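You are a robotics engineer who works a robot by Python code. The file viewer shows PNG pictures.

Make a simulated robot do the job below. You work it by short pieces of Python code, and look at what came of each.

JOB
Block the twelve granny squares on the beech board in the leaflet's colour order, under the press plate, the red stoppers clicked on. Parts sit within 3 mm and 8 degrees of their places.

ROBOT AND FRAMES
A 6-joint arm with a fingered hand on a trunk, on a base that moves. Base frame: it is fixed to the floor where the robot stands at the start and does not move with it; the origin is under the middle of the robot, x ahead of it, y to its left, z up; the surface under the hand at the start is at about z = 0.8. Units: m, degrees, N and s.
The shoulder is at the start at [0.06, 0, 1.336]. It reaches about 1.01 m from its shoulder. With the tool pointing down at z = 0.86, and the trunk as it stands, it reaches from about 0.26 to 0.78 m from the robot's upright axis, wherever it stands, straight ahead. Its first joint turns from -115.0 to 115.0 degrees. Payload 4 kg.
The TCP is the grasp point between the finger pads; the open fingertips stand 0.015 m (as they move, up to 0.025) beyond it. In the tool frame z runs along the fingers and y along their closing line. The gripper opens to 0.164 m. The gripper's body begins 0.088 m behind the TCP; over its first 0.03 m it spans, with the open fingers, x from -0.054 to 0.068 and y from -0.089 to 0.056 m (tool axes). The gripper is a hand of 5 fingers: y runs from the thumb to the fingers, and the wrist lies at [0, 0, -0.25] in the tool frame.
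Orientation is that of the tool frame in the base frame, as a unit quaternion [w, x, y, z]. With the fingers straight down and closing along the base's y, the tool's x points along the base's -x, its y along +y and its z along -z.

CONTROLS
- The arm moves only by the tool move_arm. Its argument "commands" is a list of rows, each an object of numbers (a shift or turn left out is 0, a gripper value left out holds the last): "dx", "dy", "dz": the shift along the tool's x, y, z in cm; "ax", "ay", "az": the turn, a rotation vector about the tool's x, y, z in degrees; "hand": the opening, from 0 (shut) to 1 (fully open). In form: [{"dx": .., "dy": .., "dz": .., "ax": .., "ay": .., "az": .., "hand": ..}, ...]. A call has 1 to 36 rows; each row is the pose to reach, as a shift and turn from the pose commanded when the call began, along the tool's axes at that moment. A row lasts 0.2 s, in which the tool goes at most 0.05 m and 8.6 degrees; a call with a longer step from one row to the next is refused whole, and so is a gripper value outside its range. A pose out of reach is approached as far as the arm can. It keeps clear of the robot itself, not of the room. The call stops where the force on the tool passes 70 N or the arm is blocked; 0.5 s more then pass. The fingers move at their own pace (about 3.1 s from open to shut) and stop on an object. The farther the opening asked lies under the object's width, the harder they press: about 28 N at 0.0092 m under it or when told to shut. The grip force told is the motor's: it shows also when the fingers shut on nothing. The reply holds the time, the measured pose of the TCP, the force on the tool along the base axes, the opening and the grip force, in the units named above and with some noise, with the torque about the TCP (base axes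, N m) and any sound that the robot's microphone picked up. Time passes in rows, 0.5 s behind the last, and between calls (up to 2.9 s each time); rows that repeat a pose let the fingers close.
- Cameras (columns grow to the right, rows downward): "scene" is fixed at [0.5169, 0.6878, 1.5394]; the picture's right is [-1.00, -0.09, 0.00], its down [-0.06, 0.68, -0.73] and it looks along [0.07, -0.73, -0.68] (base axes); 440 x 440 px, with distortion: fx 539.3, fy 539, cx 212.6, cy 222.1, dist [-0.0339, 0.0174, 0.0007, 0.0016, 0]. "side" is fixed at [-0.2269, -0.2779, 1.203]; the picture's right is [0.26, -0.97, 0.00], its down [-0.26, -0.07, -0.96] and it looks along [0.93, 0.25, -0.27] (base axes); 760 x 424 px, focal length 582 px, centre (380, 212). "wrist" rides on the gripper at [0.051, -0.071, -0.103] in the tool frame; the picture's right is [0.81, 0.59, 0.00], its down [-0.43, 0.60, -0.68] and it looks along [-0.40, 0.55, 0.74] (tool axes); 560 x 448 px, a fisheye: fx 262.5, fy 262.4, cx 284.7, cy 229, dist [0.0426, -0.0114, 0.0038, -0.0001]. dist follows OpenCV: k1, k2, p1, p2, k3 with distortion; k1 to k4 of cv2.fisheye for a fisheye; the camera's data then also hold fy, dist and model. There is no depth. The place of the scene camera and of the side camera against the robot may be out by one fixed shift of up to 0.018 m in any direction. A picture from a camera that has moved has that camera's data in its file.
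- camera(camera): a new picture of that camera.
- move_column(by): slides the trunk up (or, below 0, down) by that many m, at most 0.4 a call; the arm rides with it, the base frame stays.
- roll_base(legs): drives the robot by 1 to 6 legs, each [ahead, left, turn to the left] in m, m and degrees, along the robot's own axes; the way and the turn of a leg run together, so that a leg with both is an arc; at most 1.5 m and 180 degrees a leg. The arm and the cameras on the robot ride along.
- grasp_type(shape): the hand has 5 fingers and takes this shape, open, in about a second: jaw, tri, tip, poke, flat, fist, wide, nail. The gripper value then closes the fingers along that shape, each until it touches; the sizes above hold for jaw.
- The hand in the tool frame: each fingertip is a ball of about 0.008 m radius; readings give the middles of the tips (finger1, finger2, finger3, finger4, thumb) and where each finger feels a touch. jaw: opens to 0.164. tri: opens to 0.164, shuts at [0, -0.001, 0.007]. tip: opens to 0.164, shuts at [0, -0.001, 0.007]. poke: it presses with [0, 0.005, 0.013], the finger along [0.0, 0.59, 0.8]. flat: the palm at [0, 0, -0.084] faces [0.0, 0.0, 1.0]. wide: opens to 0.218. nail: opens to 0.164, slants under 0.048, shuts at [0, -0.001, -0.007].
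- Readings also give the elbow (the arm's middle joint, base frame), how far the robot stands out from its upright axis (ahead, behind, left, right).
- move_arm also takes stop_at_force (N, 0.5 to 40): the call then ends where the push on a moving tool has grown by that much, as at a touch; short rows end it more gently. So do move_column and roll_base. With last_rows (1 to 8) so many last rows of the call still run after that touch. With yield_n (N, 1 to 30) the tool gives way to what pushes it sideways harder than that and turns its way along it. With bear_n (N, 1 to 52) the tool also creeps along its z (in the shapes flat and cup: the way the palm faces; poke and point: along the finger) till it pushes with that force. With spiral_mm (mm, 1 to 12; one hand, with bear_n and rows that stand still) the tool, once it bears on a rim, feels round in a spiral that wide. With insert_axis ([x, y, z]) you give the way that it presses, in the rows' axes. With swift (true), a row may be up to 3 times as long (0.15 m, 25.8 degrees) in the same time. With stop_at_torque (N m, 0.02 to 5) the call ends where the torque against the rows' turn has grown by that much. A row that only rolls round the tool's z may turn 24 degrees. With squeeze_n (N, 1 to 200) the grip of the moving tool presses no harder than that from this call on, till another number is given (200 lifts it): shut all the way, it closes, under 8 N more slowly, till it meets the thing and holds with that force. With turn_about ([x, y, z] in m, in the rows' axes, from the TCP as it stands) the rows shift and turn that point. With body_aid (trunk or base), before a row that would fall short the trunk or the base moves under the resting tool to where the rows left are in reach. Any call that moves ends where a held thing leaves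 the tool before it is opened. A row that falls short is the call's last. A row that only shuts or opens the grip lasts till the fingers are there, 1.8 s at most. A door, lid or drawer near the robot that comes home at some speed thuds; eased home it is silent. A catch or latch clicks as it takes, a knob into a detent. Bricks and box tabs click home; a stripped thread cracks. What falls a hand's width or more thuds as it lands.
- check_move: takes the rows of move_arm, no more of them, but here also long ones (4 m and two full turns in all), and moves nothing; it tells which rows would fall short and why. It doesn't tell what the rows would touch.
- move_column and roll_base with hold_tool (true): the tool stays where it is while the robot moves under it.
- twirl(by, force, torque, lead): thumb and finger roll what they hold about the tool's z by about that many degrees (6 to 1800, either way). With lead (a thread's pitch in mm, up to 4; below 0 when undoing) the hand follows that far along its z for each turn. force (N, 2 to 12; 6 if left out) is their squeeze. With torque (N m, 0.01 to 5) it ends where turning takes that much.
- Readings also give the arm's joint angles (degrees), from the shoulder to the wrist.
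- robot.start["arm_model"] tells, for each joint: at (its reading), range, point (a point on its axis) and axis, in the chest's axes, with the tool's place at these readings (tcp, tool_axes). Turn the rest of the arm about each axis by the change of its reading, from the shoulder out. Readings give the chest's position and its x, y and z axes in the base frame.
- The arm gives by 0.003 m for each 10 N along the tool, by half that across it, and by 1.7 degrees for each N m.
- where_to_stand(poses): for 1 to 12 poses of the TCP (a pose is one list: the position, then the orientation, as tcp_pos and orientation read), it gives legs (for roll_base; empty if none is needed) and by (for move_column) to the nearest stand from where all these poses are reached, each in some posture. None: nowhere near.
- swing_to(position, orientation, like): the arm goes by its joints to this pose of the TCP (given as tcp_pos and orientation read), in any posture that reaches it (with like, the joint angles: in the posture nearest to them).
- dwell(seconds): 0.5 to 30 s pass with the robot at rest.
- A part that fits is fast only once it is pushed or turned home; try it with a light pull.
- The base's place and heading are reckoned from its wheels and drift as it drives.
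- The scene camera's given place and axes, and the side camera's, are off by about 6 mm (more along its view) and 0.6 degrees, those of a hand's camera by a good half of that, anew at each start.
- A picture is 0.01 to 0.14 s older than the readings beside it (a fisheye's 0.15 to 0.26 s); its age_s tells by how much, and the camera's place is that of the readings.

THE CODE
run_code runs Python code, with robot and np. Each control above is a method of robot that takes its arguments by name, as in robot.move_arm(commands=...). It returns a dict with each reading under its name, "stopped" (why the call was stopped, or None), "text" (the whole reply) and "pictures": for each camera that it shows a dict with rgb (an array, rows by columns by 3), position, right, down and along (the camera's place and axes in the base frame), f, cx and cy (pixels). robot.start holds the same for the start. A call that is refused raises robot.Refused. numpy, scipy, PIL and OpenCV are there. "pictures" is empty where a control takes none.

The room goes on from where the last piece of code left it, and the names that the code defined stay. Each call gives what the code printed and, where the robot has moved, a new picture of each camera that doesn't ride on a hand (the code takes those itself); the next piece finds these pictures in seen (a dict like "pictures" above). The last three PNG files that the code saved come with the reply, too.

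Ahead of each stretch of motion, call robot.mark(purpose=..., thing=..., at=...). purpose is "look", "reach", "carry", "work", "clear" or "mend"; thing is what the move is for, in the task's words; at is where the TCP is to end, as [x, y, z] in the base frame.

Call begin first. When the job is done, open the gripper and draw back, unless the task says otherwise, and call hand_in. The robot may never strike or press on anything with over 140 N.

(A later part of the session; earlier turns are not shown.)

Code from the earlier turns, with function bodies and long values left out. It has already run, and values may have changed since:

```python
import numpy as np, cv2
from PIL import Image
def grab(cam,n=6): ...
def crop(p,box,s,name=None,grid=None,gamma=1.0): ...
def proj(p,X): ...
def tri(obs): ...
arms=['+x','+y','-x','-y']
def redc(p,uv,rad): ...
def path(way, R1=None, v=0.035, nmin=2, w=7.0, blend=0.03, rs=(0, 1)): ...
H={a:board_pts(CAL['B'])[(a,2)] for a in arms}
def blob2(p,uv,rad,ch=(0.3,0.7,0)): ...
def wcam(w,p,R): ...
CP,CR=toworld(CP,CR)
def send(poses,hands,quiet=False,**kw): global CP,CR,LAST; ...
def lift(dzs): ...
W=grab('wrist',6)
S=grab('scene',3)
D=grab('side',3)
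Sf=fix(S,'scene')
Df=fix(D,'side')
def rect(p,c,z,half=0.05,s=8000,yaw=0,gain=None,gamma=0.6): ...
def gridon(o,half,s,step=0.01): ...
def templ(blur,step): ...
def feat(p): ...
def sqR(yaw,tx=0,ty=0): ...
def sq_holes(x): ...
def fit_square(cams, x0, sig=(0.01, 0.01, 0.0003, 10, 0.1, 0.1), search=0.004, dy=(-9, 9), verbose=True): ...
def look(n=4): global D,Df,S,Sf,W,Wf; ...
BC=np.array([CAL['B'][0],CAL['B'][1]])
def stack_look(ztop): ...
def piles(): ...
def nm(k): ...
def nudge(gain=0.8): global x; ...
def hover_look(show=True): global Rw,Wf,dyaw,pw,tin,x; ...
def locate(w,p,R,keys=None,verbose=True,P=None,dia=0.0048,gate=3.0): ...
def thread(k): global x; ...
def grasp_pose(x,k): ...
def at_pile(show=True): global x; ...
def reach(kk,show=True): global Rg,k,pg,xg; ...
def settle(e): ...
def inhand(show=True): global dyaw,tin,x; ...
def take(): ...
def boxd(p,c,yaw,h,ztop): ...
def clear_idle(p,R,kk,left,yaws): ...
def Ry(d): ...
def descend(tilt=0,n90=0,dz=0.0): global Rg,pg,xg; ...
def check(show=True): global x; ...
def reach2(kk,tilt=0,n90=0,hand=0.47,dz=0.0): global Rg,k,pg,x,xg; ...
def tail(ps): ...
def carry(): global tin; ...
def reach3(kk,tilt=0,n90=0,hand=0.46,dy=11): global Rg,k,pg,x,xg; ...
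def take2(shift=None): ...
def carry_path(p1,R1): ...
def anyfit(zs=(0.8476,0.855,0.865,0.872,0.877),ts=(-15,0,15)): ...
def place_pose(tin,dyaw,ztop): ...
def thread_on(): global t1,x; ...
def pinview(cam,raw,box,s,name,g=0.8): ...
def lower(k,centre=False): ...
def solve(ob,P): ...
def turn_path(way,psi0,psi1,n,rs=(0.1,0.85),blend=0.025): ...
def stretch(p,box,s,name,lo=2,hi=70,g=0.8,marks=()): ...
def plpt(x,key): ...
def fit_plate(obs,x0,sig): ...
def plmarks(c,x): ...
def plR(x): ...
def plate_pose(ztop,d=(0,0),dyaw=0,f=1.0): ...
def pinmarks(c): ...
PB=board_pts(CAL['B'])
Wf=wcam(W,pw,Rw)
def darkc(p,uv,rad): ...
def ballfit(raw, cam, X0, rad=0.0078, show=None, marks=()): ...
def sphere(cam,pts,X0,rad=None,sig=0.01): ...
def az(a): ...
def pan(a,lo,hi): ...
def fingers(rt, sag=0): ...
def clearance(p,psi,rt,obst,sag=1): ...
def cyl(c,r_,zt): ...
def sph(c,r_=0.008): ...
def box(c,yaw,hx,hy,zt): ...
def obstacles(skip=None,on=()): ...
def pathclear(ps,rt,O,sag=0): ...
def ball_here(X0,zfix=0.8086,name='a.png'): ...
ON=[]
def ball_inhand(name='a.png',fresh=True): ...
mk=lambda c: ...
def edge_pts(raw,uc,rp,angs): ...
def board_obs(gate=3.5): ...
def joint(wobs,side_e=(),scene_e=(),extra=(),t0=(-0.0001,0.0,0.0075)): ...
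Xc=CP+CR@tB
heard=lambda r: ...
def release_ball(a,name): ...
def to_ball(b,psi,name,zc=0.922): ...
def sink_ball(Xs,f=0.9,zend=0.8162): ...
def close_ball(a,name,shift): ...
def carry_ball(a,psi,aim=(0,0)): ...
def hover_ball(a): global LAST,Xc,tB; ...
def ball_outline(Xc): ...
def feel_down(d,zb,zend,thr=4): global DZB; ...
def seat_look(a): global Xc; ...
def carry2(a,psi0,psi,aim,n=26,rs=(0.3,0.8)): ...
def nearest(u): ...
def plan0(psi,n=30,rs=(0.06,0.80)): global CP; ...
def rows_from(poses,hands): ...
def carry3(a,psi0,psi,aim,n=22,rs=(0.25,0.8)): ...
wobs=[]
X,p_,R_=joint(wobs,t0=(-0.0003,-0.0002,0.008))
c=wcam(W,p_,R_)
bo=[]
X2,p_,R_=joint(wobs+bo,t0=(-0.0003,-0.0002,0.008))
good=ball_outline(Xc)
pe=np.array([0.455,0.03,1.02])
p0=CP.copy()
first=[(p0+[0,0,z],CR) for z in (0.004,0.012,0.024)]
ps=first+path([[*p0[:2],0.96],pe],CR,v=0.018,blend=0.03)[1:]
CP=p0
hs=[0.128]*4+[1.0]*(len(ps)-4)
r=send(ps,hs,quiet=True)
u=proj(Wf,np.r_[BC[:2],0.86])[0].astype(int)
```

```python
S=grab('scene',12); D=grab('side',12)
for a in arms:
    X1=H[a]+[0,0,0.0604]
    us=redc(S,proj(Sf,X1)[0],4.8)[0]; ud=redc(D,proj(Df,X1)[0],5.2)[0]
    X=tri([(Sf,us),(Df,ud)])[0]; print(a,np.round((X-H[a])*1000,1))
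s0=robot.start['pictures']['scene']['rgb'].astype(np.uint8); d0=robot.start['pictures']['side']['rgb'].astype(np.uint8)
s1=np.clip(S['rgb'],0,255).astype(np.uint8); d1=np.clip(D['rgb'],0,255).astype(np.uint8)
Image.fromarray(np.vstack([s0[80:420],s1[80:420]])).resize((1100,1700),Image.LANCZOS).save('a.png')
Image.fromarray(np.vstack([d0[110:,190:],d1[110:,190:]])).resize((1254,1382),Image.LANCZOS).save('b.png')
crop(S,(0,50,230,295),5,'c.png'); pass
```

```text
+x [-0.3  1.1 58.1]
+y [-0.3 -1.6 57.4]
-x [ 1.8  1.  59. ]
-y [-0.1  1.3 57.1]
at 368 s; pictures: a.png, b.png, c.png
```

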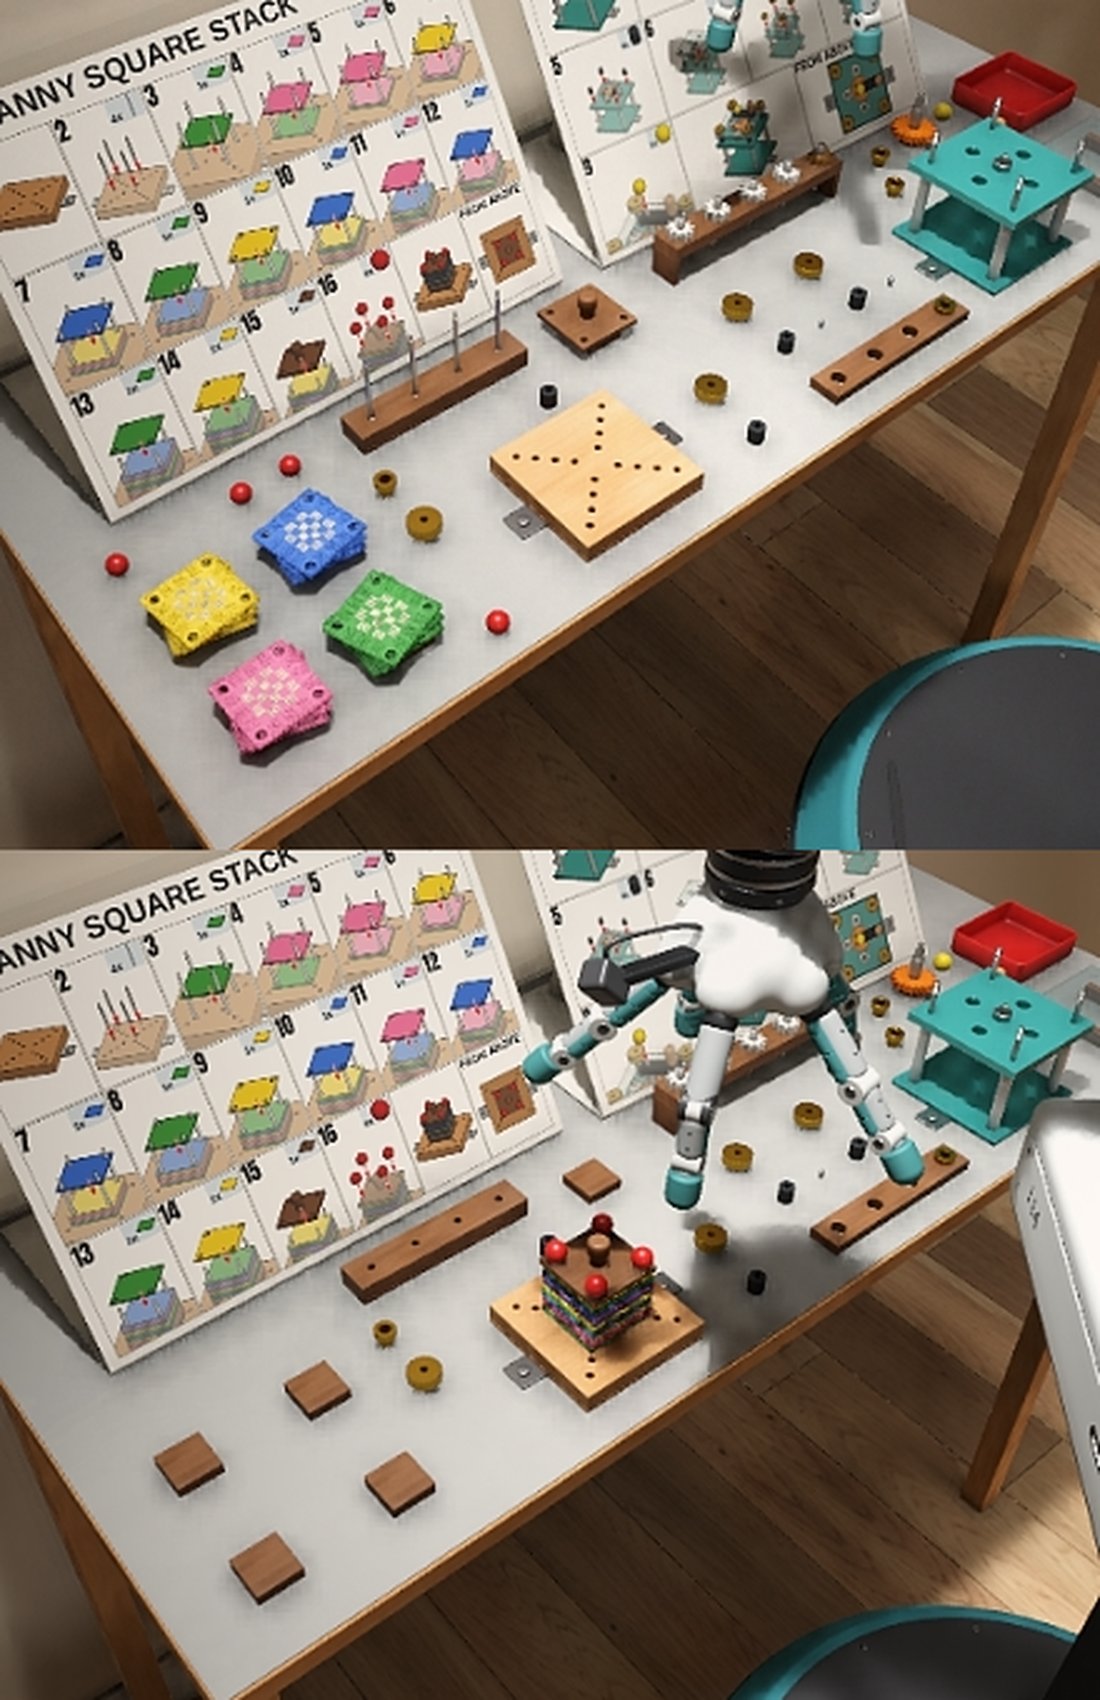

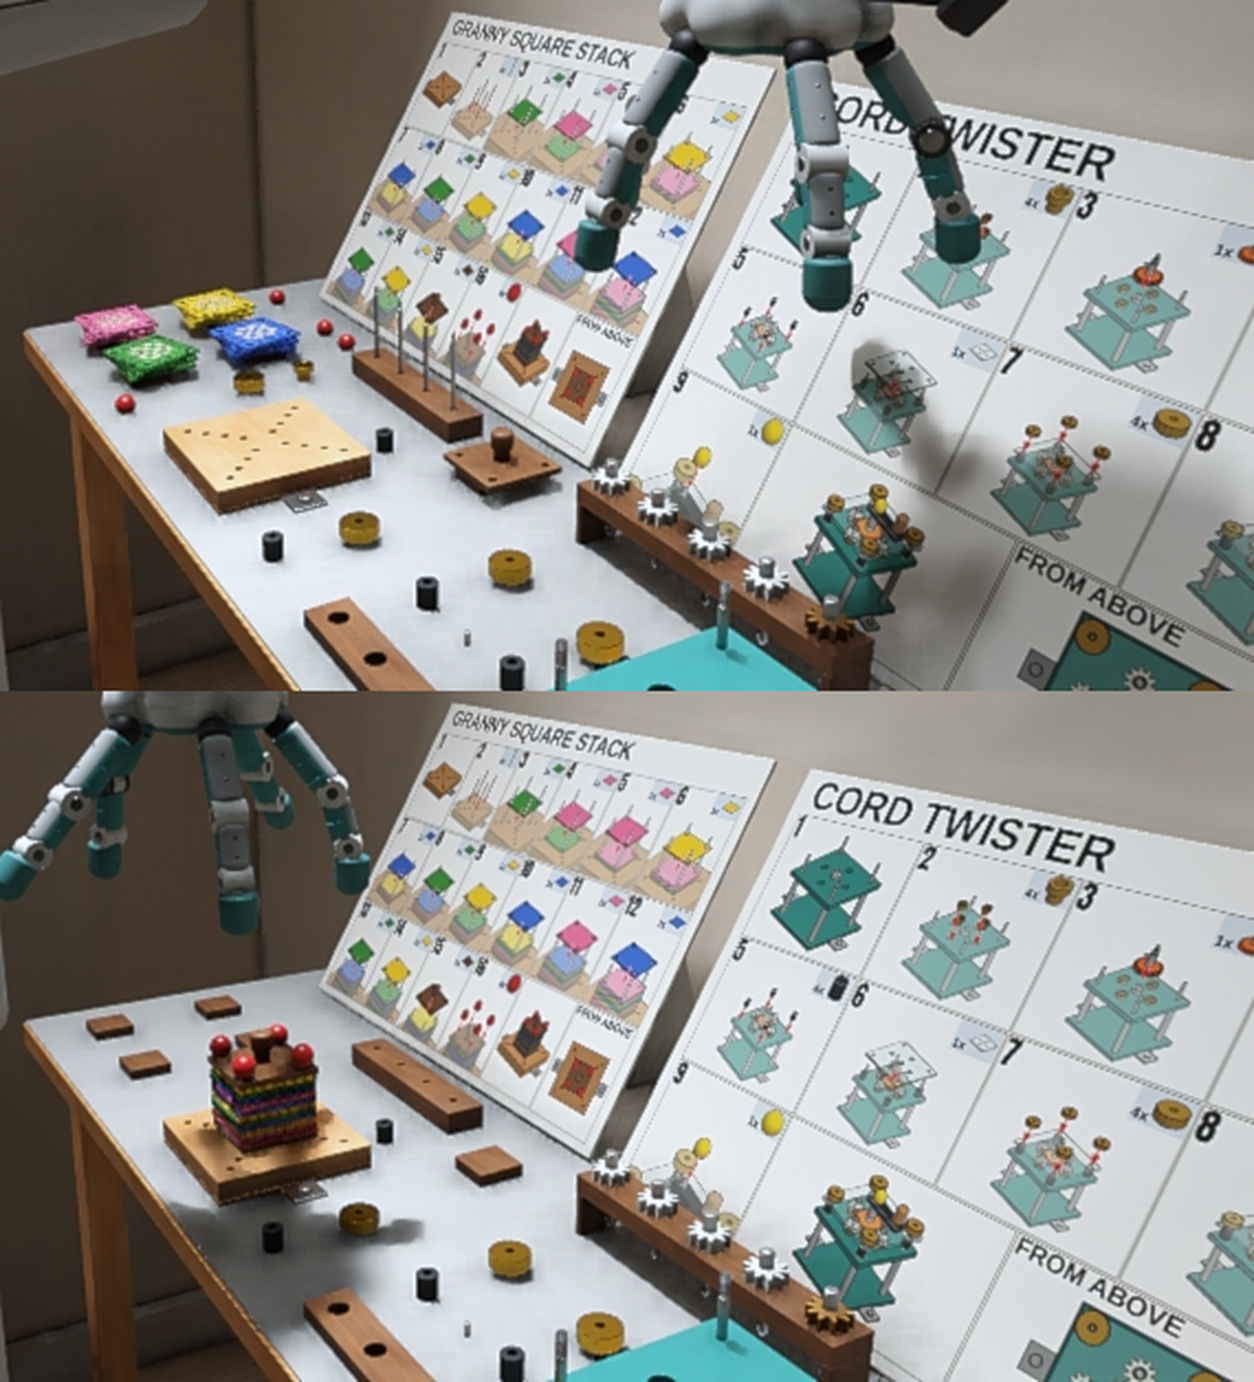

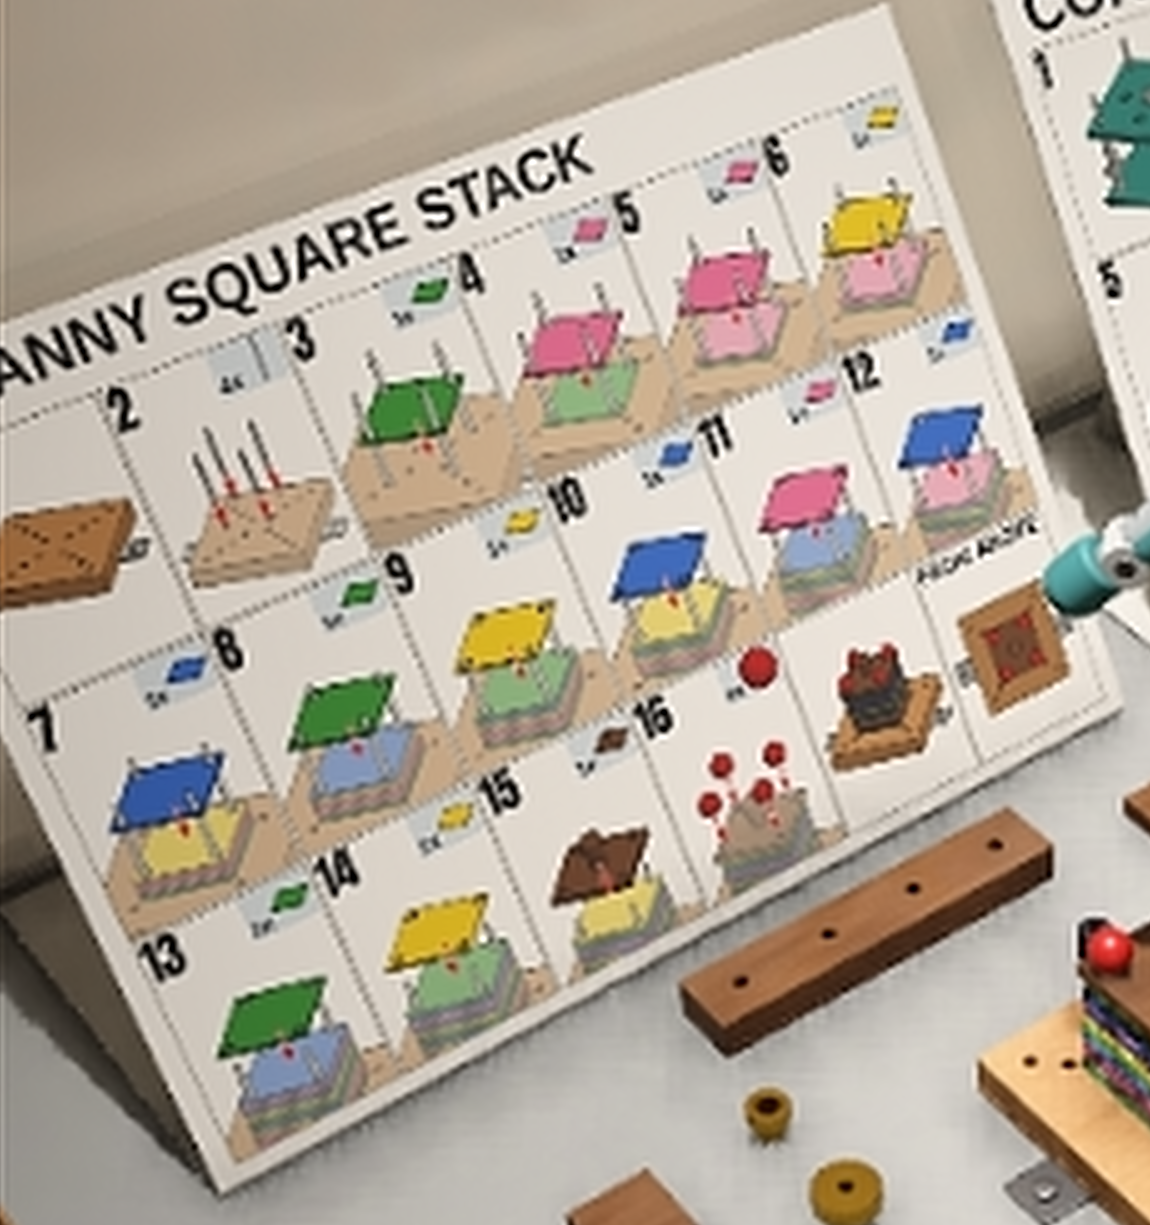

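Request:
hand_in()

```text
Handed in.
```

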